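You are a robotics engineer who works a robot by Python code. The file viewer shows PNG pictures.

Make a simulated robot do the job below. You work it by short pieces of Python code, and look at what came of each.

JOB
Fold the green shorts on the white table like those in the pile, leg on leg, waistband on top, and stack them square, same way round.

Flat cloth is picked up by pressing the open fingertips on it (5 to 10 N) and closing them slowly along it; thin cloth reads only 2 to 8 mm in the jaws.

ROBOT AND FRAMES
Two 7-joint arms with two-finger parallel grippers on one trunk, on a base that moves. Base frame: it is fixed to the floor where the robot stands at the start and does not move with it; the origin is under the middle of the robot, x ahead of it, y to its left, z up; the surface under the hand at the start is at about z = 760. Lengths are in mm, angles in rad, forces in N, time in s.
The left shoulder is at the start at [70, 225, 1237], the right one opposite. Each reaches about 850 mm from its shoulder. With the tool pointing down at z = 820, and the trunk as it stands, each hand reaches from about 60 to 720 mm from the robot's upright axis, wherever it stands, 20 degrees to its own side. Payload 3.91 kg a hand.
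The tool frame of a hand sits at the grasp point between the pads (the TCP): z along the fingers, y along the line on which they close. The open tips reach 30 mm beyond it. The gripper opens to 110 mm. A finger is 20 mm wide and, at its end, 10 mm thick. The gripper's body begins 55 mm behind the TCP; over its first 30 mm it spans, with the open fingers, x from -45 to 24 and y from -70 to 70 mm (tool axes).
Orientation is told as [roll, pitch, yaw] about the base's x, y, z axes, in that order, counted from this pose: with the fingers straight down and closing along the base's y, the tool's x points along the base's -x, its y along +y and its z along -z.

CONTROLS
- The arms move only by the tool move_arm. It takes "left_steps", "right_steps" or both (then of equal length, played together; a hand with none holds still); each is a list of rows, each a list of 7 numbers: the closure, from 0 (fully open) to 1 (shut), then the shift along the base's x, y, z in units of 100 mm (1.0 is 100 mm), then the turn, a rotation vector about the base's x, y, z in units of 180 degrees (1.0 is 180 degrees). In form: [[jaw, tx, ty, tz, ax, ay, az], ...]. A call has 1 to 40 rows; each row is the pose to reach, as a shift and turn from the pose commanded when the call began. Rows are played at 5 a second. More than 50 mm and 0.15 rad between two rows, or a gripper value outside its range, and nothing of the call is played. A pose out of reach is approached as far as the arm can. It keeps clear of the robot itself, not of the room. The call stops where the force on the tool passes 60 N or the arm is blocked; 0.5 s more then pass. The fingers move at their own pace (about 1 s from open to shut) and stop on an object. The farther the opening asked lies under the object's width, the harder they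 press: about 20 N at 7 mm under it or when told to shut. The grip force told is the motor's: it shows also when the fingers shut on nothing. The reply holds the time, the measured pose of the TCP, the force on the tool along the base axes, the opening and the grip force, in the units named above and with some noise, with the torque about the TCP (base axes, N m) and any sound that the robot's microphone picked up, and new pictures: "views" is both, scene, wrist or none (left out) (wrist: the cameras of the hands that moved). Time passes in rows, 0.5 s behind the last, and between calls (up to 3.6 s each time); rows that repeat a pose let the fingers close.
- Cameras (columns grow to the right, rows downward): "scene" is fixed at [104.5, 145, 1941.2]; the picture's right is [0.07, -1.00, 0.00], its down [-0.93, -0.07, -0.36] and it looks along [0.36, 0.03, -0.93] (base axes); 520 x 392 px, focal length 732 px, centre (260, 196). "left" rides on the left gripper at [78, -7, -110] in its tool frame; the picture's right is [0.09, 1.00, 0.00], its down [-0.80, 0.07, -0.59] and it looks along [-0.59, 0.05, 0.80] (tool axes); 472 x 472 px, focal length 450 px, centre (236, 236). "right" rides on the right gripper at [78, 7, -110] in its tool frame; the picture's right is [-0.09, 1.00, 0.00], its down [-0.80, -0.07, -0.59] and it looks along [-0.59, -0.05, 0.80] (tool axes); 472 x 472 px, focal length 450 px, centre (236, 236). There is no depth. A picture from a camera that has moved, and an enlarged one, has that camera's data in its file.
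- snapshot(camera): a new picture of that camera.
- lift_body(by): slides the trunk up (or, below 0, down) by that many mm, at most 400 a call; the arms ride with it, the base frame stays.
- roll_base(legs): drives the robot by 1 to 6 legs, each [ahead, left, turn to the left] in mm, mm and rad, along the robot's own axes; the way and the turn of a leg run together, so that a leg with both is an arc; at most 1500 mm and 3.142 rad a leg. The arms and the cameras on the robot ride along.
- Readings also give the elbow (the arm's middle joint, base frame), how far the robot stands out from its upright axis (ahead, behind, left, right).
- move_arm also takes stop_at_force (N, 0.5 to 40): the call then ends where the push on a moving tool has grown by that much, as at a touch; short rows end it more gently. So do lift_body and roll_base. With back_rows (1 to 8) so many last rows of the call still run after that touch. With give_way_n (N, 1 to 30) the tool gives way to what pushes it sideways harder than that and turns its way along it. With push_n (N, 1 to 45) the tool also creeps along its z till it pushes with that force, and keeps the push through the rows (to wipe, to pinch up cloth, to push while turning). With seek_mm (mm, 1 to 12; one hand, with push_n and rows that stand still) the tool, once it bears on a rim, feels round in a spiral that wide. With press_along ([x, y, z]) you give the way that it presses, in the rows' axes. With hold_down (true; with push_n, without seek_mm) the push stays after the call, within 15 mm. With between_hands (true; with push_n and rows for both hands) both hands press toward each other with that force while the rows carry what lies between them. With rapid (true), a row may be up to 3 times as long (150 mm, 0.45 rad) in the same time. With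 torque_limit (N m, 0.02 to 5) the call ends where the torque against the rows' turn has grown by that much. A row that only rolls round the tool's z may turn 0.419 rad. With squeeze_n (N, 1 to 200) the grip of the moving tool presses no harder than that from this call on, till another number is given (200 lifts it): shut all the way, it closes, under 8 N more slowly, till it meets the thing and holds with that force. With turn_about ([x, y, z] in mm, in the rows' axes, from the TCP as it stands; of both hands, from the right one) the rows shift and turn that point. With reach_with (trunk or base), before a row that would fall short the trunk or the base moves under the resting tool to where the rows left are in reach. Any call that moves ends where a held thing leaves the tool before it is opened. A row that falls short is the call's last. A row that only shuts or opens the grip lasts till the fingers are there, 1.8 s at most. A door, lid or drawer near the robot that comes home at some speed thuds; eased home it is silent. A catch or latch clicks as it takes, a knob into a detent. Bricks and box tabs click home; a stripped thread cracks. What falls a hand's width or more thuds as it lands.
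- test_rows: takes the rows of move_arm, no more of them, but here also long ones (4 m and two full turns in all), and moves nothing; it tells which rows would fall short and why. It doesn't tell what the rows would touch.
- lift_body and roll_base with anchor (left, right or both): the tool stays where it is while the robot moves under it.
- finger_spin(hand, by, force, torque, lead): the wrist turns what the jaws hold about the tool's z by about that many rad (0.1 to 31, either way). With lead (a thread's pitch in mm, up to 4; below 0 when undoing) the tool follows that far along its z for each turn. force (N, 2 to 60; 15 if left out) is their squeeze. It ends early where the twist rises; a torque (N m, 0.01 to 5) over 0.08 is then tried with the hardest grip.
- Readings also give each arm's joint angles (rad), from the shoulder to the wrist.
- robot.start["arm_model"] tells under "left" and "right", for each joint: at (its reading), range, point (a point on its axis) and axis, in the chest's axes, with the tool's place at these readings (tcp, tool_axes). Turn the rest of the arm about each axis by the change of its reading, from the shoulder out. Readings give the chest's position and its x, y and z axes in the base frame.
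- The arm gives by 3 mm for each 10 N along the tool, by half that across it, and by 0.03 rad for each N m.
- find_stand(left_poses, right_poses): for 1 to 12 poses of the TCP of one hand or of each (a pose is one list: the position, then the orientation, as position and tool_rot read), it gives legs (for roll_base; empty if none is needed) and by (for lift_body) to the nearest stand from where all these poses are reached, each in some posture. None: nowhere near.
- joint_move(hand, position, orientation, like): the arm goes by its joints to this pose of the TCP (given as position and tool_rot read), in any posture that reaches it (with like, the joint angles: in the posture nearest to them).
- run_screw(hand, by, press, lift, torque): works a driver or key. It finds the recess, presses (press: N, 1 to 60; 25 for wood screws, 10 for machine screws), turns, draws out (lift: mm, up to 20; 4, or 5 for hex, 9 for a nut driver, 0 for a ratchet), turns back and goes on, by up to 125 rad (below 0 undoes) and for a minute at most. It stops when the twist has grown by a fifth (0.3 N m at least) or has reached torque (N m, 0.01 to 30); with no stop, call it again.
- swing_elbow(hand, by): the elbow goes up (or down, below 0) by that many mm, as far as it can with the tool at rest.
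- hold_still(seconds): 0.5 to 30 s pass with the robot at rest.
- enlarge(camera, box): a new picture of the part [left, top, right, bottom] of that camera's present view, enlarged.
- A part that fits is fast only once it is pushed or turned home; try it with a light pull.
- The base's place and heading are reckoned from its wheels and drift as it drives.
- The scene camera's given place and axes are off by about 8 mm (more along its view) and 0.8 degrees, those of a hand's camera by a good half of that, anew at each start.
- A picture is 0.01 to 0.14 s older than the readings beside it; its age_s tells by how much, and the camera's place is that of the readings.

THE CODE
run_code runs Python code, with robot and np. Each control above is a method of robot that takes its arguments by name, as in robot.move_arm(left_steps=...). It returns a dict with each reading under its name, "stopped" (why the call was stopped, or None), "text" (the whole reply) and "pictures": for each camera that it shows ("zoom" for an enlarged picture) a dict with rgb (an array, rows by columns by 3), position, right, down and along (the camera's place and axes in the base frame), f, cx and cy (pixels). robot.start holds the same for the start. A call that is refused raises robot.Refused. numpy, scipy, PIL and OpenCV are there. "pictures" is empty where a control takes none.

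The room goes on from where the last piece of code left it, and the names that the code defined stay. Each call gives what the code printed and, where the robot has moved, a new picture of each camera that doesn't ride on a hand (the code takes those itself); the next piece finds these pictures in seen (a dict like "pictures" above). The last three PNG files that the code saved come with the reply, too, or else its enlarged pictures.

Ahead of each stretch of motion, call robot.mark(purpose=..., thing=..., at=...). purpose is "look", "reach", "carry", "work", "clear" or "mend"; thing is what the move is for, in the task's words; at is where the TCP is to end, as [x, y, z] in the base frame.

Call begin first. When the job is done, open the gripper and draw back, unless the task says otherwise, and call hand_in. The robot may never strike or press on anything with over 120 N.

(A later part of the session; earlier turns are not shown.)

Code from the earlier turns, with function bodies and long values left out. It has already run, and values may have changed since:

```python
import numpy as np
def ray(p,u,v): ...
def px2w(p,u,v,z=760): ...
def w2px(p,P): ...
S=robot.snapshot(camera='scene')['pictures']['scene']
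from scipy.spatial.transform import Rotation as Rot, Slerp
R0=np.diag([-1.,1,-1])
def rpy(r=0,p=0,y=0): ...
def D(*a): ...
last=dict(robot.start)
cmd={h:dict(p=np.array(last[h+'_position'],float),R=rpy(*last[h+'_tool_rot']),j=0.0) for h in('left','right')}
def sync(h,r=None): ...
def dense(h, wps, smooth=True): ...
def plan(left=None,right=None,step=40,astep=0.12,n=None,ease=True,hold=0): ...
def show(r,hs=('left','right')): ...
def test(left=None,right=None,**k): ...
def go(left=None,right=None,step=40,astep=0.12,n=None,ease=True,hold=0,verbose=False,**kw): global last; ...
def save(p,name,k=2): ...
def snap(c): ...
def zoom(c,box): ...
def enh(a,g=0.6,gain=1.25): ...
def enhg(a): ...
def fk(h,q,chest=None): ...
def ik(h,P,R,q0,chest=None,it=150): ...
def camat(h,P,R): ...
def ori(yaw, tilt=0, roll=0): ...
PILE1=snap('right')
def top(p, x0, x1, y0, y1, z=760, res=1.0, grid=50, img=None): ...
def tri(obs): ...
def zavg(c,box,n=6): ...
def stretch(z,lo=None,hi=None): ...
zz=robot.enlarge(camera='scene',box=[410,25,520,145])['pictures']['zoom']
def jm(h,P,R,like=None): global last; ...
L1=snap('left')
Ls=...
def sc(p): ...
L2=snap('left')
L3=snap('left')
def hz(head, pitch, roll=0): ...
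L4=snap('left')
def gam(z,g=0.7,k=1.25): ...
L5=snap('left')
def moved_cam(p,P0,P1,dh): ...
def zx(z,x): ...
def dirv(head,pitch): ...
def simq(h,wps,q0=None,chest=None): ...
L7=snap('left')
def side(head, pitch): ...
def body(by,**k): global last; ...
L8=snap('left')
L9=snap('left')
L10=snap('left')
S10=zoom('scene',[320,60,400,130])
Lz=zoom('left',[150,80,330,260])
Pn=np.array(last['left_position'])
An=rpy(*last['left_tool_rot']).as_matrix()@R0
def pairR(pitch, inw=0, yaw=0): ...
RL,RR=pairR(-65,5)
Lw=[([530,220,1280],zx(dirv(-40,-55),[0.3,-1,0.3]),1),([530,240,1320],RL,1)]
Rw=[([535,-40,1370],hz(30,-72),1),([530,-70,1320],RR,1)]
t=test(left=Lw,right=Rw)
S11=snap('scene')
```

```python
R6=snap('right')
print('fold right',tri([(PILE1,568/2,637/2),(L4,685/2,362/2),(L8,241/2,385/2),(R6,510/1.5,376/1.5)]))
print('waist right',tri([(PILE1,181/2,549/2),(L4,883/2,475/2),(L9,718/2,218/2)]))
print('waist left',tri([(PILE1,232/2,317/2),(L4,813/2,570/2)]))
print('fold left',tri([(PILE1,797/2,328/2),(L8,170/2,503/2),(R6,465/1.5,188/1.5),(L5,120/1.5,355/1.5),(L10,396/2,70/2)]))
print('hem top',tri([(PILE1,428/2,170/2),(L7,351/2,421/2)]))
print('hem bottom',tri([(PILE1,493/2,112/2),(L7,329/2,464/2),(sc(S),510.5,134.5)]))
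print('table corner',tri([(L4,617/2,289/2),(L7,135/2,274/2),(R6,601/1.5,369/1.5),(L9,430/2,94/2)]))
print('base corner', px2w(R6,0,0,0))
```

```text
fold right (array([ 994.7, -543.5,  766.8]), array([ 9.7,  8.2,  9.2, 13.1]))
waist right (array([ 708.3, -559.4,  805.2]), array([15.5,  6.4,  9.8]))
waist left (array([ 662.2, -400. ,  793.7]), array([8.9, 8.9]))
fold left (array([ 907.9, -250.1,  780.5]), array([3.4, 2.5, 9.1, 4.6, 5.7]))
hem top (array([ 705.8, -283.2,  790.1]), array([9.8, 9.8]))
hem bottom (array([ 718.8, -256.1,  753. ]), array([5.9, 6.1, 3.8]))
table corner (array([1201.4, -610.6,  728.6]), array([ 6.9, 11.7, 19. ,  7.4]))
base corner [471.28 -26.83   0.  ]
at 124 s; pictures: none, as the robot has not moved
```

```python
def pin(close_head,tilt=0,cam=1):
    # fingers down, closing along heading close_head; tilted by 'tilt' toward heading close_head-90; camera on that side if cam=1, else opposite
    f=dirv(close_head-90,0); z=f*np.sin(D(tilt))+np.array([0,0,-1.])*np.cos(D(tilt))
    return zx(z,f*cam)
def testlong(left=None,right=None):
    kw={}
    for h,w in(('left',left),('right',right)):
        if w: kw[h+'_steps']=[[1.0,*((np.array(P,float)-cmd[h]['p'])/100).tolist(),*((R*cmd[h]['R'].inv()).as_rotvec()/np.pi).tolist()] for P,R in w]
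    r=robot.test_rows(**kw); print(r['text'])
cz=last['chest position'][2]
for trunk in(1200,1100):
  dz=cz-trunk
  for c in(-120,-60,0):
    Lw=[([450,c+150,1000+dz],pin(30,20)),([265,c-170,790+dz],pin(60,15)),([265,c,990+dz],pin(80,10)),([265,c+170,800+dz],pin(90,0))]
    Rw=[([500,c-200,1000+dz],pin(135,20)),([735,c-280,785+dz],pin(90,35)),([735,c,1080+dz],pin(105,60)),([735,c+280,795+dz],pin(120,60))]
    print(trunk,c); testlong(Lw,Rw)
```

```text
1200 -120
left hand would fall short: row 2, 3 (row 2: the arm would meet the robot's body; short by 124.0 mm and 0.157 rad; another posture of the arm reaches the last pose; with reach_with the robot looks for a place from which the rows are in reach)
right hand would fall short: row 4 (row 4: the arm would meet the robot's body; short by 27.0 mm and 0.017 rad; the last pose is in reach with the trunk moved by -50.0 mm; with reach_with the robot looks for a place from which the rows are in reach)
1200 -60
left hand would fall short: row 2, 3 (row 2: the arm would meet the robot's body; short by 66.0 mm and 0.07 rad; another posture of the arm reaches the last pose; with reach_with the robot looks for a place from which the rows are in reach)
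right hand would fall short: row 4 (row 4: the arm would meet the robot's body; short by 77.0 mm and 0.052 rad; the last pose is in reach with the trunk moved by -200.0 mm; with reach_with the robot looks for a place from which the rows are in reach)
1200 0
left hand would fall short: row 2 (row 2: the arm would meet the robot's body; short by 10.0 mm and 0.017 rad; another posture of the arm reaches the last pose; with reach_with the robot looks for a place from which the rows are in reach)
right hand would fall short: row 4 (row 4: the arm would meet the robot's body; short by 134.0 mm and 0.087 rad; no clear posture reaches the last pose from here; it does with the base 71.0 mm ahead and 71.0 to the left and the trunk moved by -150.0; with reach_with the robot looks for a place from which the rows are in reach)
1100 -120
left hand would fall short: row 2, 3 (row 2: the arm would meet the robot's body; short by 122.0 mm and 0.157 rad; another posture of the arm reaches the last pose; with reach_with the robot looks for a place from which the rows are in reach)
1100 -60
left hand would fall short: row 2, 3, 4 (row 2: the arm would meet the robot's body; short by 71.0 mm and 0.087 rad; another posture of the arm reaches the last pose; with reach_with the robot looks for a place from which the rows are in reach)
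right hand would fall short: row 4 (row 4: the arm would meet the robot's body; short by 28.0 mm and 0.017 rad; the last pose is in reach with the trunk moved by -100.0 mm; with reach_with the robot looks for a place from which the rows are in reach)
1100 0
left hand would fall short: row 2, 3, 4 (row 2: the arm would meet the robot's body; short by 21.0 mm and 0.017 rad; the last pose is in reach with the trunk moved by 50.0 mm; with reach_with the robot looks for a place from which the rows are in reach)
right hand would fall short: row 4 (row 4: the arm would meet the robot's body; short by 100.0 mm and 0.07 rad; no clear posture reaches the last pose from here; it does with the base 71.0 mm ahead and 71.0 to the left; with reach_with the robot looks for a place from which the rows are in reach)
at 124 s; pictures: scene
```

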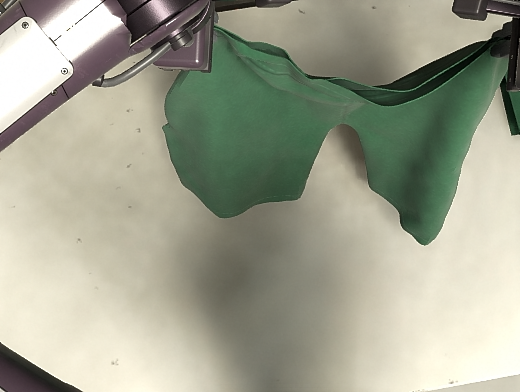

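```python
TH=D(14.1); nv=np.array([np.cos(TH),np.sin(TH),0]); tv=np.array([-np.sin(TH),np.cos(TH),0]); RT=Rot.from_euler('z',TH)
def W(n,t,z): return n*nv+t*tv+np.array([0,0,z])
def NT(P): P=np.array(P,float); return np.array([P@nv,P@tv,P[2]])
def roll(legs,**k):
    global last
    r=robot.roll_base(legs=legs,**k); last=r; sync('left',r); sync('right',r); show(r)
    print('robot',r['robot x, y, heading'],NT([*r['robot x, y, heading'][:2],0]),'chest',r['chest position'],r['stands out'])
    if r['stopped']: print(r['text'])
    return r
robot.mark(purpose='carry',thing='green shorts (square up to the table)',at=W(530,240,1320).round().tolist())
r=roll([[0,0,float(TH+0.003)]])
S12=snap('scene'); print({k:v for k,v in S12.items() if k!='rgb'})
```

```text
t 125.8 stopped None
  left [451.0, 365.6, 1320.2] [-25.2   4.7 102.6] F [2.9, -0.1, -2.7] w 8.6 g 20.1 q [2.484, 0.913, -2.066, 1.878, -1.306, 0.288, -2.203] elb [79.0, 487.0, 1513.0]
  right [529.5, 65.4, 1320.3] [ 25.    4.8 -73.4] F [-0.3, 1.0, -0.4] w 3.6 g 13.1 q [2.566, 0.4, -2.161, 1.829, -1.002, 0.421, -1.726] elb [308.0, -257.0, 1593.0]
robot [-0.0, 1.3, 0.25] [0.32 1.26 0.  ] chest [4.7, 3.4, 1361.9] [560.0, 260.0, 530.0, 400.0]
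{'position': array([ 104.5,  145. , 1941.2]), 'right': array([ 0.07, -1.  ,  0.  ]), 'down': array([-0.93, -0.07, -0.36]), 'along': array([ 0.36,  0.03, -0.93]), 'f': 731.5, 'cx': 260.0, 'cy': 196.0, 'age_s': 0.044}
at 126 s; pictures: scene
```

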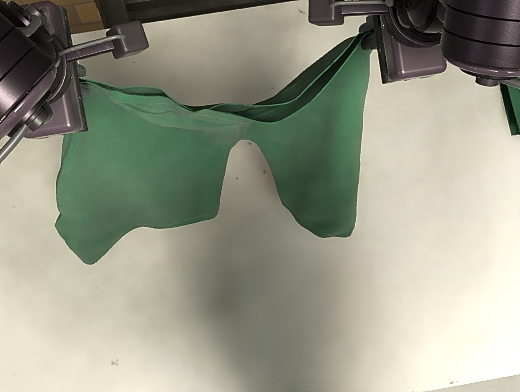

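```python
def pairT(pitch,inw=0): return pairR(pitch,inw,np.degrees(TH))
c=25; hw=180
def both(n,z,pitch,hw=hw,c=c,j=1,inw=0):
    RL,RR=pairT(pitch,inw); return (W(n,c+hw,z),RL,j),(W(n,c-hw,z),RR,j)
out=[both(660,1325,-52,175),both(805,1315,-38)]
lay=[both(790,1255,-42),both(700,1130,-50),both(560,960,-62),both(430,850,-70),both(350,815,-75),both(272,805,-78)]
testlong([(a[0],a[1]) for a,b in out+lay],[(b[0],b[1]) for a,b in out+lay])
test([a for a,b in out],[b for a,b in out])
```

```text
every row is in reach
every row is in reach
at 131 s; pictures: scene
```

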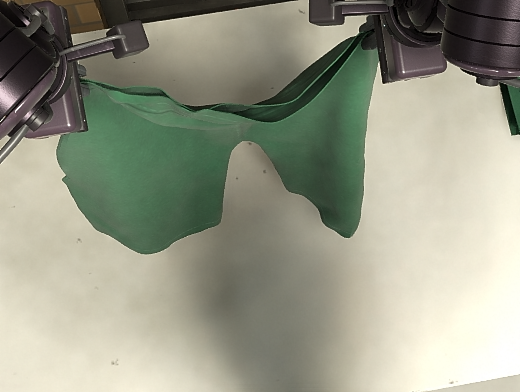

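```python
robot.mark(purpose='carry',thing='green shorts (out over the table)',at=W(805,c+hw,1315).round().tolist())
r=go([a for a,b in out],[b for a,b in out],step=28)
save(gam(snap('left')),'a.png',1.5); save(gam(snap('right')),'c.png',1.5); save(gam(snap('scene')),'b.png',2)
```

```text
t 134.7 stopped None
  left [731.5, 394.4, 1314.7] [-51.7  -0.2 103.9] F [3.6, -1.4, -2.3] w 8.3 g 19.9 q [2.051, 0.365, -2.138, 0.991, -0.752, 0.016, -2.4] elb [239.0, 389.0, 1485.0]
  right [819.7, 44.8, 1314.7] [ 51.8   0.  -75.8] F [-0.2, 2.3, -2.3] w 3.6 g 13.6 q [2.075, 0.274, -2.199, 0.99, -0.752, 0.023, -2.279] elb [395.0, -198.0, 1494.0]
at 136 s; pictures: scene, a.png, c.png, b.png
```

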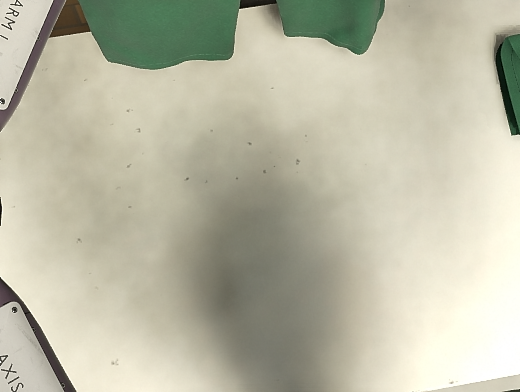

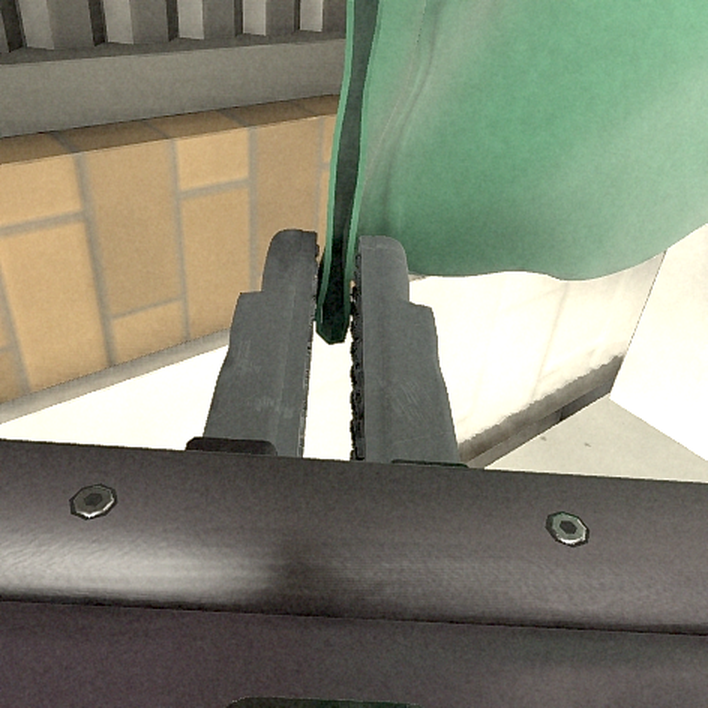

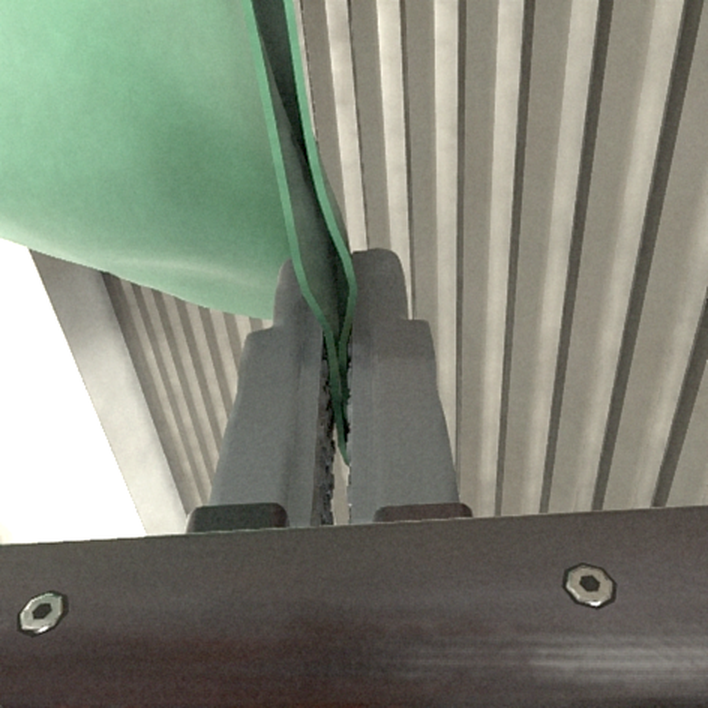

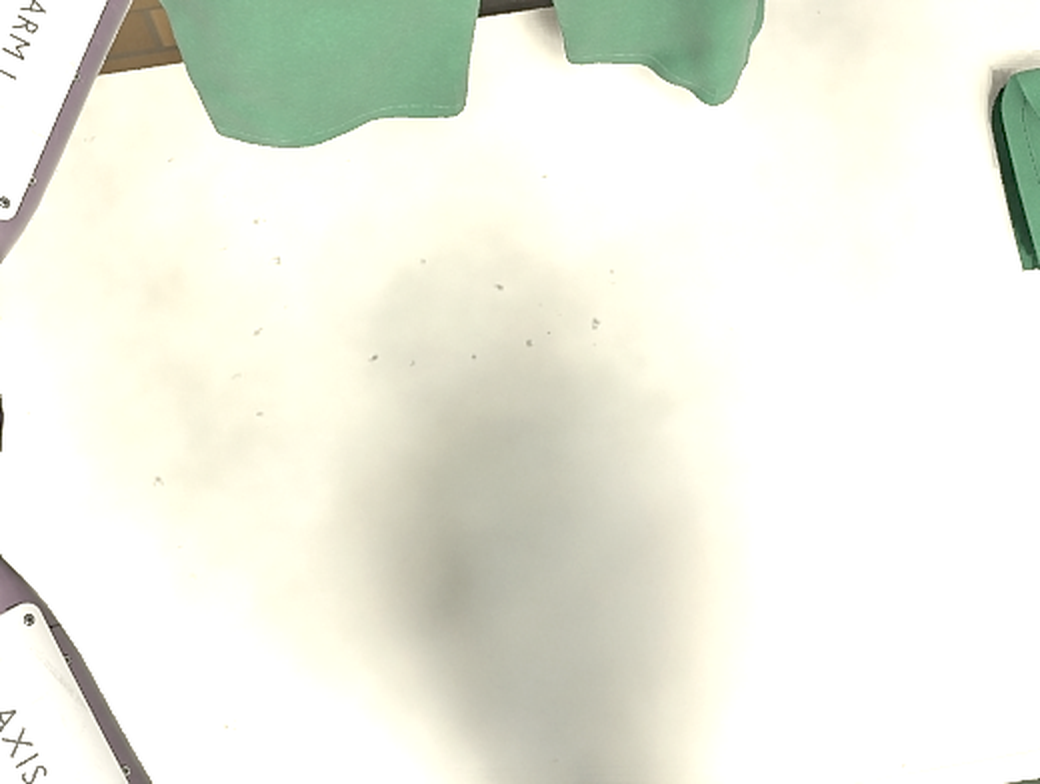

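```python
hw=185
lay=[both(790,1270,-42,hw),both(690,1170,-50,hw),both(550,1035,-60,hw),both(420,910,-68,hw),both(340,845,-74,hw),both(275,808,-78,hw)]
t=test([a for a,b in lay],[b for a,b in lay],step=32)
if 'every row' in t['text']:
    robot.mark(purpose='work',thing='green shorts (lay flat on the table)',at=W(275,c+hw,808).round().tolist())
    r=go([a for a,b in lay],[b for a,b in lay],step=32)
def topT(p,n0,n1,t0,t1,z=763,res=1.0,grid=50,img=None):
    Rm=RT.inv().as_matrix(); q=dict(p)
    for k in('position','right','down','along'): q[k]=Rm@np.array(p[k])
    return top(q,n0,n1,t0,t1,z,res,grid,img)
S13=snap('scene'); save(topT(sc(S13),180,880,-400,450,res=0.8,img=gam(S13)),'a.png',1)
```

```text
every row is in reach
t 146.2 stopped None
  left [215.3, 269.0, 808.9] [-11.8   0.2 104.2] F [3.4, -1.9, -1.3] w 8.8 g 20.3 q [1.035, 0.916, -2.194, 1.957, -0.407, -0.782, -2.471] elb [111.0, 497.0, 1253.0]
  right [305.3, -88.0, 809.0] [ 12.1   0.1 -75.8] F [-0.2, 4.1, -0.5] w 3.6 g 13.8 q [1.054, 0.744, -2.203, 1.936, -0.524, -0.841, -2.248] elb [362.0, -336.0, 1238.0]
at 146 s; pictures: scene, a.png
```

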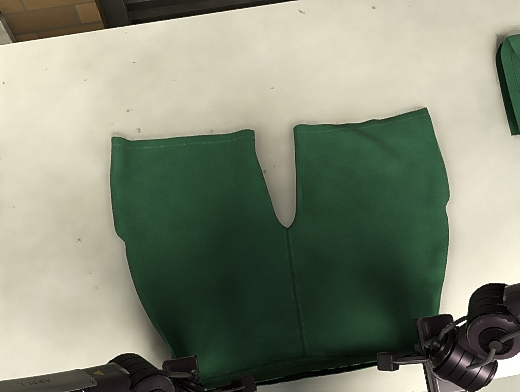

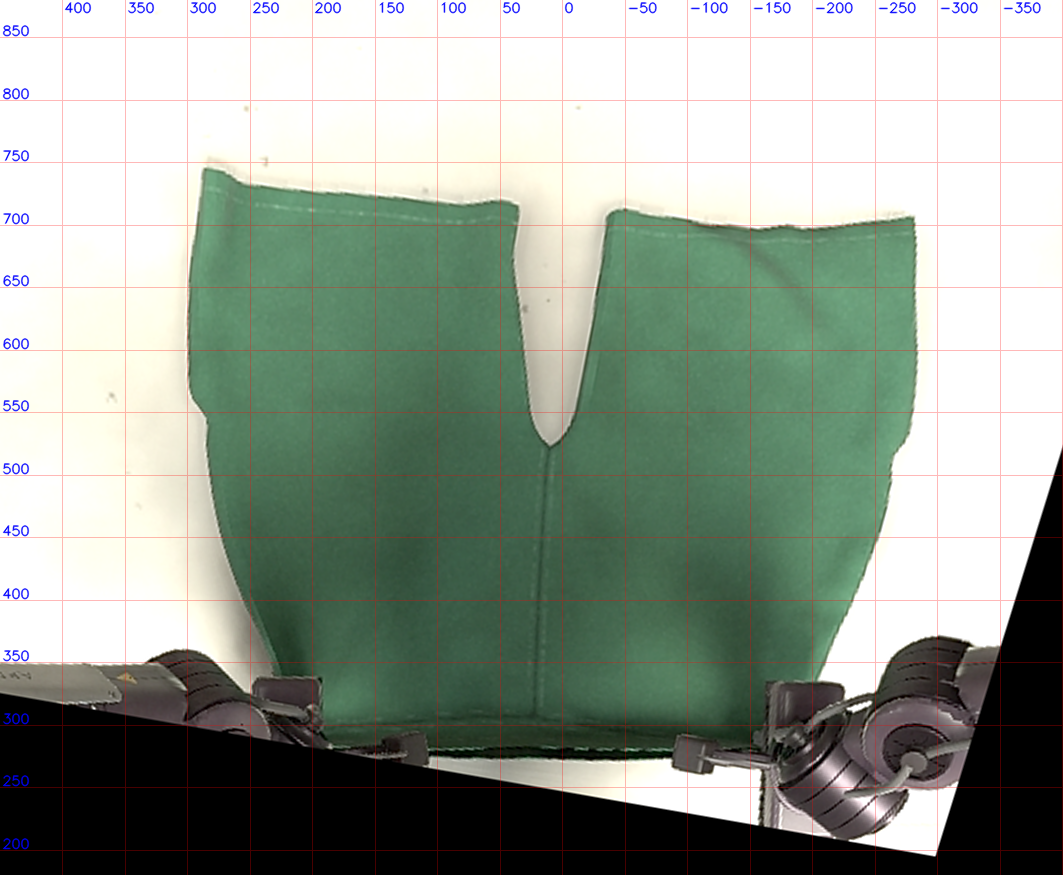

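```python
robot.mark(purpose='clear',thing='green shorts',at=W(255,c+hw,890).round().tolist())
r=go(left=[(None,None,0.45)],right=[(None,None,0.45)],n=1)
up=[both(258,830,-80,hw,j=0.45),both(255,890,-84,hw,j=0.45)]
r=go([a for a,b in up],[b for a,b in up],step=30)
S13=snap('scene'); save(topT(sc(S13),180,880,-400,450,res=0.8,img=gam(S13)),'a.png',1)
L12=snap('left'); R12=snap('right'); save(np.hstack([gam(L12),gam(R12)]),'b.png',1.5)
```

```text
t 148.4 stopped None
  left [215.5, 270.2, 808.0] [-11.8  -0.1 104.3] F [2.7, 1.4, -1.4] w 60.2 g 0.1 q [1.033, 0.915, -2.192, 1.951, -0.414, -0.784, -2.466] elb [111.0, 496.0, 1252.0]
  right [305.5, -87.8, 809.7] [ 11.9   0.2 -75.9] F [-0.7, -0.1, 0.4] w 60.3 g 0.1 q [1.054, 0.745, -2.199, 1.937, -0.531, -0.836, -2.244] elb [362.0, -337.0, 1238.0]
t 149.7 stopped None
  left [196.9, 265.6, 890.4] [ -6.   -0.1 104.1] F [1.3, 0.9, -1.5] w 60.2 g 0.1 q [1.164, 1.044, -2.073, 2.21, -0.853, -0.737, -2.197] elb [92.0, 515.0, 1288.0]
  right [286.2, -93.9, 890.7] [  6.2   0.  -75.9] F [0.4, 0.1, 0.4] w 60.3 g 0.1 q [1.155, 0.843, -2.054, 2.189, -0.969, -0.773, -1.946] elb [362.0, -358.0, 1268.0]
at 150 s; pictures: scene, a.png, b.png
```

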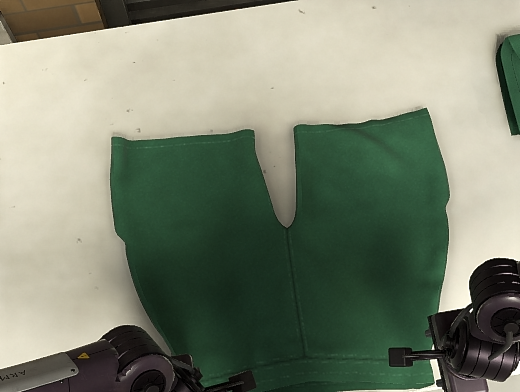

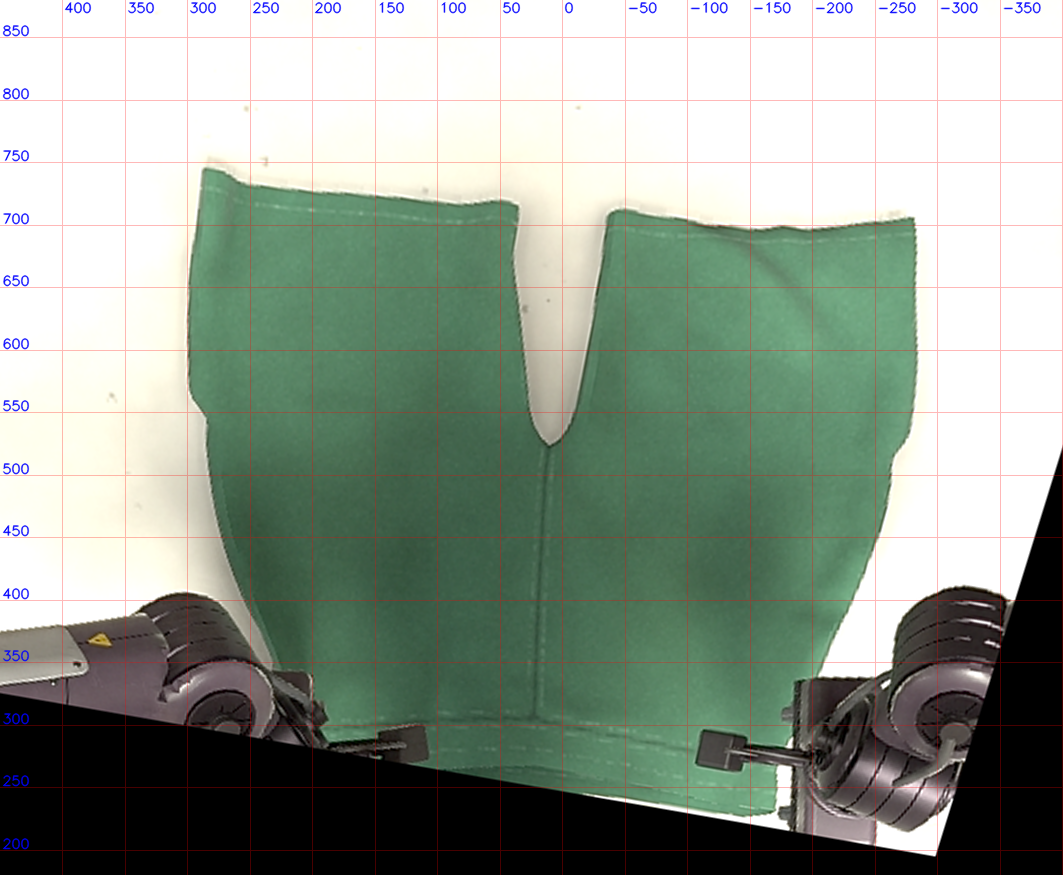

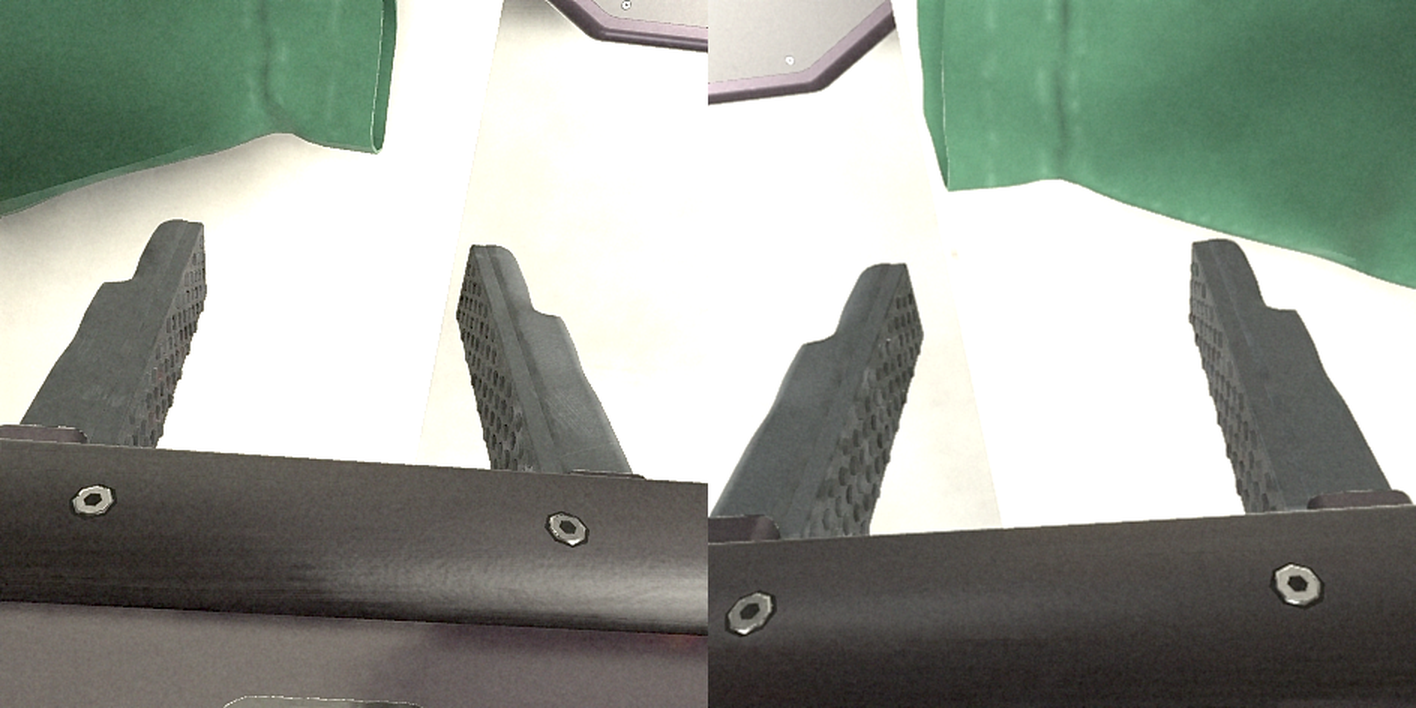

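```python
from scipy.optimize import least_squares
Rs0=dict(position=[229.9,-3.8,1156.4],right=[0.0857,0.9963,0.001],down=[0.8009,-0.0695,0.5948],along=[0.5927,-0.0502,-0.8038],f=450.5,cx=236,cy=236)
def corr(p,x):
    M=np.c_[p['right'],p['down'],p['along']]; q=dict(p)
    q['position']=np.array(p['position'])+M@x[:3]
    M2=M@Rot.from_rotvec(x[3:6]).as_matrix(); q['right'],q['down'],q['along']=M2.T
    return q
pts={
 'A':(1,[('s',S,423/2,261/2),('l',Ls,343/2,582/2),('l',L1,536/2,107/2),('l',L2,98/2,24/2)]),
 'B':(1,[('s',S,545/2,176/2),('l',L1,921/2,127/2)]),
 'C':(1,[('s',S,277/2,261/2),('l',Ls,568/2,586/2)]),
 'D':(1,[('s',S,158/2,481/2),('l',Ls,801/2,248/2)]),
 'F':(1,[('s',S,257/2,332/2),('l',Ls,602/2,492/2)]),
 'G':(1,[('s',S,260/2,414/2),('l',Ls,604/2,366/2)]),
 'H':(1,[('s',S,611/2,271/2),('l',L2,740/2,202/2),('l',L3,861/2,348/2)]),
 'I':(1,[('s',S,905/2,764/2),('r',R12,247/1.5,253/1.5)]),
 'tc':(1,[('l',L4,617/2,289/2),('l',L7,135/2,274/2),('r',R6,601/1.5,369/1.5),('l',L9,430/2,94/2),('l',L5,101/1.5,200/1.5)]),
 'sp':(1,[('r',PILE1,695/2,556/2),('r',R6,528/1.5,300/1.5),('l',L4,600/2,382/2)]),
 'foldR':(0,[('r',PILE1,568/2,637/2),('l',L4,685/2,362/2),('l',L8,241/2,385/2),('r',R6,510/1.5,376/1.5),('l',L7,235/2,291/2),('l',L5,175/1.5,235/1.5)]),
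 'waistR':(0,[('r',PILE1,179/2,551/2),('l',L4,884/2,476/2),('l',L9,718/2,218/2)]),
 'waistL':(0,[('r',PILE1,229/2,317/2),('l',L4,813/2,570/2)]),
 'foldL':(0,[('r',PILE1,797/2,328/2),('l',L8,170/2,503/2),('r',R6,465/1.5,188/1.5),('l',L5,120/1.5,355/1.5),('l',L10,396/2,70/2),('s',zz,958/2,82/2)]),
 'hemT':(0,[('r',PILE1,423/2,168/2),('l',L7,351/2,421/2)]),
 'hemB':(0,[('r',PILE1,493/2,112/2),('l',L7,329/2,464/2),('s',zz,984/2,722/2)]),
 'wR':(0,[('r',R12,240/1.5,190/1.5),('s',S13,434.5,384)]),
}
# finger tips (inner top corners) seen by the scene camera and by the left camera
tipobs=[('s',S10,511/2,188/2,Pn+An@np.array([10,-17.7-1,30])),('s',S10,641/2,497/2,Pn+An@np.array([10,17.7+1,30])),('l',Lz,114/2,377/2,Pn+An@np.array([10,-18.7,30])),('l',Lz,700/2,421/2,Pn+An@np.array([10,18.7,30]))]
A12=rpy(*last['right_tool_rot']).as_matrix()@R0; P12=np.array(last['right_position'])
tipobs+=[('r',R12,(906-708)/1.5,264/1.5,P12+A12@np.array([10,-31.1,30])),('r',R12,(1193-708)/1.5,242/1.5,P12+A12@np.array([10,31.1,30]))]
names=list(pts)
def unpack(x): return dict(s=x[0:6],l=x[6:12],r=x[12:18]),x[18],x[19:].reshape(-1,3)
def resid(x,verbose=False):
    C,zt,X=unpack(x); R=[]
    for k,n in enumerate(names):
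        on,obs=pts[n]; e=[]
        for c_,p,u,v in obs:
            d=(w2px(corr(p,C[c_]),X[k])-[u,v]); sg=0.7*p['f']/(731.5 if c_=='s' else 450.5); e+=list(d/sg)
        if verbose: print(n,NT(X[k]).round(1),np.round(e,1))
        R+=e
        if on: R.append((X[k][2]-zt)/0.2)
    for c_,p,u,v,P in tipobs:
        d=w2px(corr(p,C[c_]),P)-[u,v]; sg=1.5*p['f']/np.linalg.norm(P-p['position']); R+=list(d/sg)
        if verbose: print('tip',c_,(d/sg).round(1))
    R+=list(C['s']/[6,6,10,D(.6),D(.6),D(.6)])+list(C['l']/[3.5,3.5,5,D(.4),D(.4),D(.4)])+list(C['r']/[3.5,3.5,5,D(.4),D(.4),D(.4)])+[(zt-760)/4]
    return np.array(R)
X0=np.array([px2w(pts[n][1][0][1],*pts[n][1][0][2:],760 if pts[n][0] else 785) for n in names])
sol=least_squares(resid,np.r_[np.zeros(18),760,X0.ravel()],loss='soft_l1',f_scale=1.5,x_scale='jac')
resid(sol.x,True); CC,ZT,XX=unpack(sol.x)
for k in CC: print(k,CC[k][:3],np.degrees(CC[k][3:]))
print(ZT)
```

```text
A [733.1 110.6 755.9] [-0.   0.6  0.1  0.4  1.4  0.3 -0.7  0.2]
B [800.2 -13.4 756. ] [-0.1  0.8  0.2 -0.1]
C [757.4 240.9 756. ] [ 0.  -0.6  0.  -0.5]
D [565.3 364.8 756. ] [-0.5  0.3 -0.3  0.1]
F [690.4 265.9 756. ] [ 0.2 -0.6  0.1 -0.4]
G [612.  272.2 756. ] [-0.5 -0.2 -0.2 -0.1]
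H [692.7 -56.1 756. ] [ 0.7  1.3 -1.3  1.2  0.7 -1.2]
I [ 228.1 -201.3  755.9] [-1.2  0.6  0.1  0.4]
tc [ 990.6 -856.1  755.9] [-0.5 -0.7  2.5 -0.3  0.1 -1.3  0.3 -2.4  0.   0.8]
sp [ 886.3 -665.3  756. ] [-0.8  0.7  0.  -0.4 -1.7  0.7]
foldR [ 814.5 -733.3  796.3] [-0.9 -0.3 -2.2  0.   0.3 -0.8  1.4  0.2  1.2 -0.2 -0.7  1.3]
waistR [ 545.7 -740.3  790.6] [ 0.5 -0.2 -0.1  0.2  1.2 -0.3]
waistL [ 541.7 -540.9  804.8] [-0.  0. -0.  0.]
foldL [ 805.6 -450.7  801.3] [ 0.1 -0.2 -4.  -2.1 -0.1  3.5 -0.3  2.1  0.7  0.3 -0.4 -0.1]
hemT [ 605.1 -438.4  800.3] [0.8 0.1 6.8 0.2]
hemB [ 630.7 -419.8  761.1] [-0.4 -0.4 -0.4  0.3  0.6 -1.4]
wR [ 230.4 -173.1  762.9] [-0.2 -0.2  0.6 -0.8]
tip s [0.3 0.2]
tip s [0.4 0. ]
tip l [ 0.6 -0. ]
tip l [-0.4 -0. ]
tip r [-0.1 -0.4]
tip r [ 0.1 -0.3]
s [ 1.91  0.24 -7.27] [ 0.02 -0.52 -0.07]
l [ 2.19 -1.86 -3.15] [0.06 0.53 0.23]
r [-0.27 -4.08  7.37] [ 0.23  0.59 -0.04]
755.9556698897911
at 150 s; pictures: none, as the robot has not moved
```

```python
def cs(p): return corr(p,CC['s'])
def cl(p): return corr(p,CC['l'])
def cr(p): return corr(p,CC['r'])
print('wL',NT(px2w(cl(L12),378/1.5,153/1.5,ZT+6)),'wL dark',NT(px2w(cl(L12),283/1.5,133/1.5,ZT+6)))
print('wR',NT(px2w(cr(R12),240/1.5,190/1.5,ZT+6)),'wR dark',NT(px2w(cr(R12),350/1.5,179/1.5,ZT+6)))
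Z1=zoom('scene',[90,90,470,392]); 
im=topT(cs(Z1),200,780,-330,350,z=ZT+6,res=0.6,img=gam(Z1)); save(im,'a.png',1)
save(np.hstack([topT(cl(L12),200,400,120,300,z=ZT+6,res=0.3,grid=20,img=gam(L12)),topT(cr(R12),200,400,-260,-80,z=ZT+6,res=0.3,grid=20,img=gam(R12))]),'b.png',1)
z=zoom('scene',[340,90,460,180]); save(gam(z),'c.png',2)
```

```text
wL [255.36 213.68 761.96] wL dark [289.96 210.77 761.96]
wR [ 230.43 -173.55  761.96] wR dark [ 269.36 -174.41  761.96]
at 150 s; pictures: a.png, b.png, c.png
```

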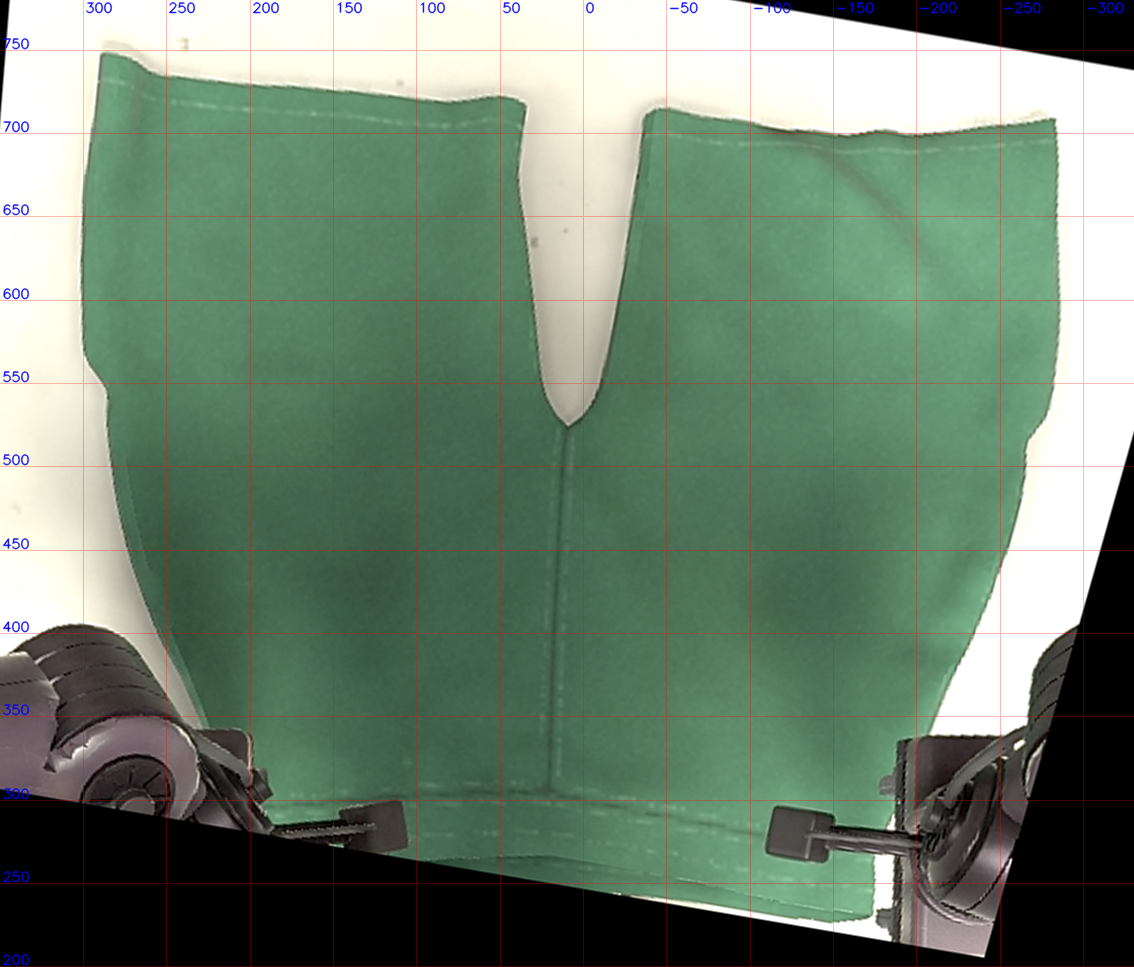

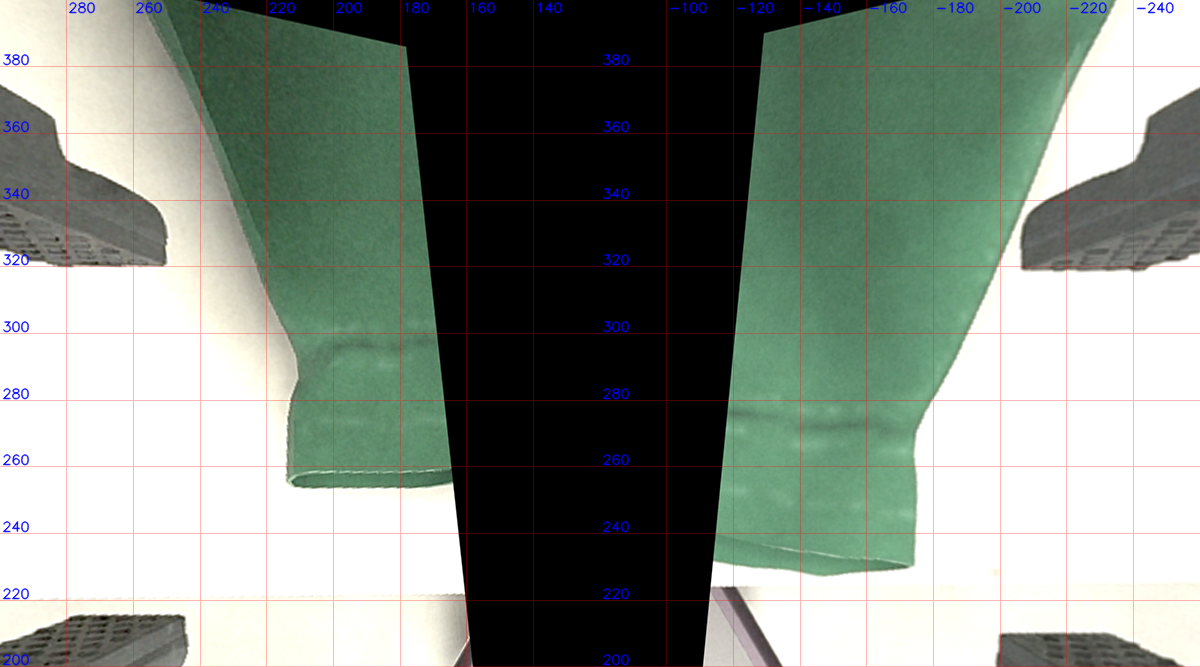

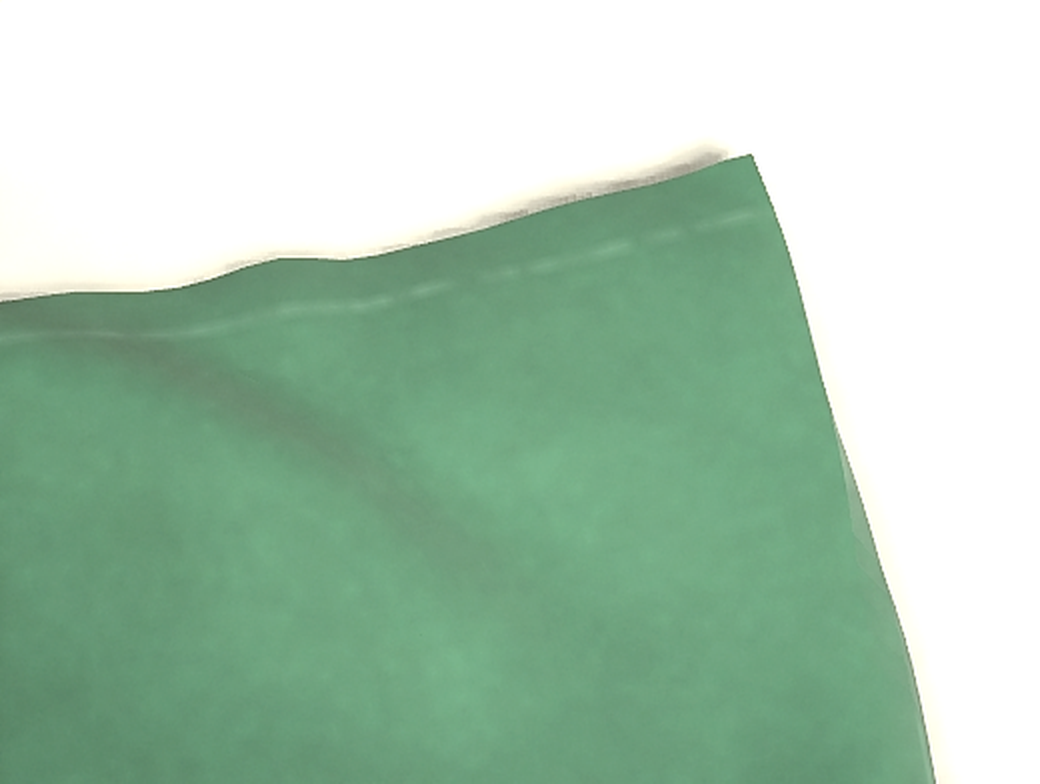

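```python
THd=np.degrees(TH)
def pinT(ch,tilt=0,cam=1): return pin(ch+THd,tilt,cam)
cz=last['chest position'][2]
for trunk in(1200,1150):
  dz=cz-trunk
  for ch,tl in((90,0),(90,-10),(70,15),(60,25)):
    Lw=[(W(265,30,950+dz),pinT(ch-30,tl)),(W(252,-160,860+dz),pinT(ch,tl)),(W(252,-160,785+dz),pinT(ch,tl))]
    Rw=[(W(480,-230,950+dz),pinT(130,15)),(W(680,-272,860+dz),pinT(90,25)),(W(680,-272,785+dz),pinT(90,25))]
    print(trunk,ch,tl); testlong(Lw,Rw)
```

```text
1200 90 0
every row is in reach
1200 90 -10
every row is in reach
1200 70 15
left hand would fall short: row 2, 3 (row 2: the arm would meet the robot's body; short by 11.0 mm and 0.035 rad; the last pose is in reach with the trunk moved by -350.0 mm; with reach_with the robot looks for a place from which the rows are in reach)
1200 60 25
left hand would fall short: row 1, 2 (row 1: joint 4, 5 at its end (1 is at the shoulder); short by 92.0 mm and 0.209 rad; the last pose is in reach with the trunk moved by -350.0 mm; with reach_with the robot looks for a place from which the rows are in reach)
1150 90 0
every row is in reach
1150 90 -10
every row is in reach
1150 70 15
left hand would fall short: row 1, 2, 3 (row 1: joint 4, 5 at its end (1 is at the shoulder); short by 141.0 mm and 0.314 rad; the last pose is in reach with the trunk moved by -300.0 mm; with reach_with the robot looks for a place from which the rows are in reach)
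1150 60 25
left hand would fall short: row 1, 2, 3 (row 1: joint 4, 5 at its end (1 is at the shoulder); short by 161.0 mm and 0.332 rad; the last pose is in reach with the trunk moved by -300.0 mm; with reach_with the robot looks for a place from which the rows are in reach)
at 150 s; pictures: scene
```

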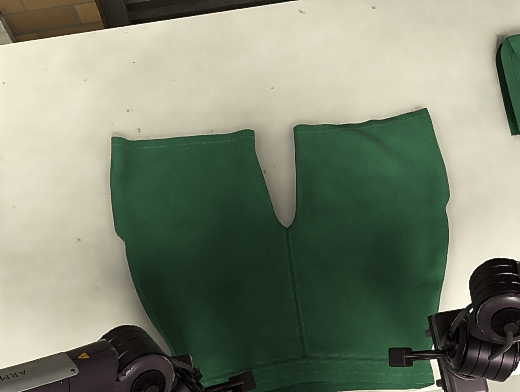

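```python
dz=cz-1200
Lw=[(W(265,30,950+dz),pinT(60,0)),(W(252,-162,860+dz),pinT(90,0)),(W(252,-162,785+dz),pinT(90,0)),(W(252,-139,785+dz),pinT(90,0)),(W(253,-80,895+dz),pinT(90,0)),(W(252,-22,792+dz),pinT(90,0))]
for tl in(25,35):
  Rw=[(W(480,-230,950+dz),pinT(130,15)),(W(655,-272,860+dz),pinT(90,25)),(W(678,-272,785+dz),pinT(90,25)),(W(678,-249,785+dz),pinT(90,25)),(W(682,-97,1000+dz),pinT(90,30)),(W(685,54,792+dz),pinT(90,tl))]
  testlong(Lw,Rw)
Lp=[(W(280,60,960),pinT(40,0),0.5),(W(252,-162,1022),pinT(90,0),0.5)]
Rp=[(W(420,-230,960),pinT(140,15),0.5),(W(650,-272,1022),pinT(90,25),0.5)]
test(Lp,Rp)
```

```text
left hand would fall short: row 3 (row 3: the arm would meet the robot's body; short by 25.0 mm and 0.0 rad; another posture of the arm reaches the last pose; with reach_with the robot looks for a place from which the rows are in reach)
right hand would fall short: row 6 (row 6: the arm would meet the robot's body; short by 19.0 mm and 0.0 rad; another posture of the arm reaches the last pose; with reach_with the robot looks for a place from which the rows are in reach)
left hand would fall short: row 3 (row 3: the arm would meet the robot's body; short by 25.0 mm and 0.0 rad; another posture of the arm reaches the last pose; with reach_with the robot looks for a place from which the rows are in reach)
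every row is in reach
at 150 s; pictures: scene
```

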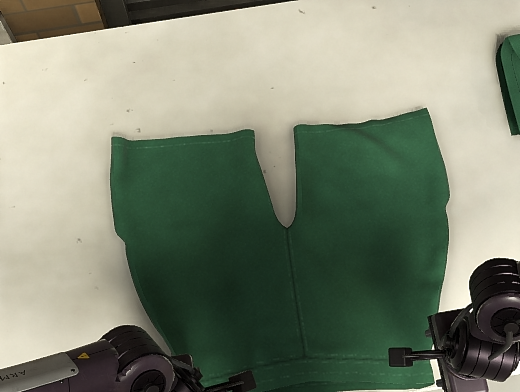

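```python
for trunk in(1200,1170):
 dz=cz-trunk
 for tl in(-10,-18):
  for tt in(-164,-185):
    nn=252-30*np.sin(D(tl))
    Lw=[(W(280,30,950+dz),pinT(60,tl/2)),(W(nn,tt,860+dz),pinT(90,tl)),(W(nn,tt,783+dz),pinT(90,tl)),(W(nn,-139,783+dz),pinT(90,tl)),(W(nn,-80,895+dz),pinT(90,tl)),(W(nn,-22,792+dz),pinT(90,tl))]
    Rw=[(W(480,-230,950+dz),pinT(130,15)),(W(655,-272,860+dz),pinT(90,25)),(W(678,-272,783+dz),pinT(90,25)),(W(678,-249,783+dz),pinT(90,25)),(W(682,-97,1000+dz),pinT(90,30)),(W(685,54,792+dz),pinT(90,35))]
    print(trunk,tl,tt); testlong(Lw,Rw)
```

```text
1200 -10 -164
every row is in reach
1200 -10 -185
left hand would fall short: row 2, 3 (row 2: the arm would meet the robot's body; short by 12.0 mm and 0.035 rad; another posture of the arm reaches the last pose; with reach_with the robot looks for a place from which the rows are in reach)
1200 -18 -164
every row is in reach
1200 -18 -185
left hand would fall short: row 2, 3 (row 2: the arm would meet the robot's body; short by 12.0 mm and 0.035 rad; another posture of the arm reaches the last pose; with reach_with the robot looks for a place from which the rows are in reach)
1170 -10 -164
every row is in reach
1170 -10 -185
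left hand would fall short: row 2, 3 (row 2: the arm would meet the robot's body; short by 12.0 mm and 0.035 rad; another posture of the arm reaches the last pose; with reach_with the robot looks for a place from which the rows are in reach)
1170 -18 -164
every row is in reach
1170 -18 -185
left hand would fall short: row 2, 3 (row 2: the arm would meet the robot's body; short by 12.0 mm and 0.035 rad; another posture of the arm reaches the last pose; with reach_with the robot looks for a place from which the rows are in reach)
at 150 s; pictures: scene
```

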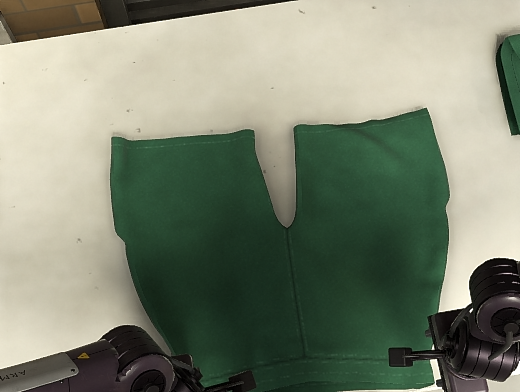

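```python
RLp=pinT(90,-10); RRp=pinT(90,22)
jo=1-52/110
Lp=[(W(280,60,960),pinT(40,-5),0.5),(W(262,-163,1012),RLp,jo)]
Rp=[(W(420,-230,960),pinT(140,12),0.5),(W(665,-273,1012),RRp,jo)]
t=test(Lp,Rp)
if 'every row' in t['text']:
    robot.mark(purpose='reach',thing='right waist and hem corners of the green shorts',at=W(257,-163,786).round().tolist())
    r=go(Lp,Rp,step=40)
    r=body(-162)
L13=snap('left'); R13=snap('right'); save(np.hstack([gam(L13),gam(R13)]),'b.png',1.5)
save(np.hstack([topT(cl(L13),180,340,-240,-80,z=ZT+6,res=0.3,grid=20,img=gam(L13)),topT(cr(R13),600,760,-350,-190,z=ZT+6,res=0.3,grid=20,img=gam(R13))]),'a.png',1)
```

```text
every row is in reach
t 154.1 stopped None
  left [294.1, -95.2, 1012.5] [  -0.1  -10.2 -166. ] F [2.9, 1.2, 0.8] w 54.2 g 0.2 q [1.541, -0.33, -1.836, 1.513, -1.267, 0.154, 0.267] elb [309.0, 193.0, 1349.0]
  right [711.9, -102.7, 1012.4] [   0.    21.8 -165.8] F [0.8, 1.0, -0.2] w 51.4 g 0.0 q [1.41, 0.695, -1.641, 1.168, -1.016, -0.218, -1.138] elb [401.0, -311.0, 1322.0]
t 156.7 stopped None
  left [294.2, -94.5, 850.9] [  -0.1  -10.2 -166. ] F [0.4, 0.2, 0.1] w 54.2 g 0.0 q [1.541, -0.33, -1.84, 1.511, -1.265, 0.155, 0.265] elb [309.0, 193.0, 1188.0]
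  right [711.8, -103.0, 851.0] [   0.    21.8 -165.8] F [-2.1, 1.7, 0.2] w 51.4 g 0.1 q [1.424, 0.691, -1.669, 1.166, -1.005, -0.204, -1.129] elb [402.0, -310.0, 1164.0]
chest [5.6, -1.0, 1201.1] [-695.0, 245.0]
at 157 s; pictures: scene, b.png, a.png
```

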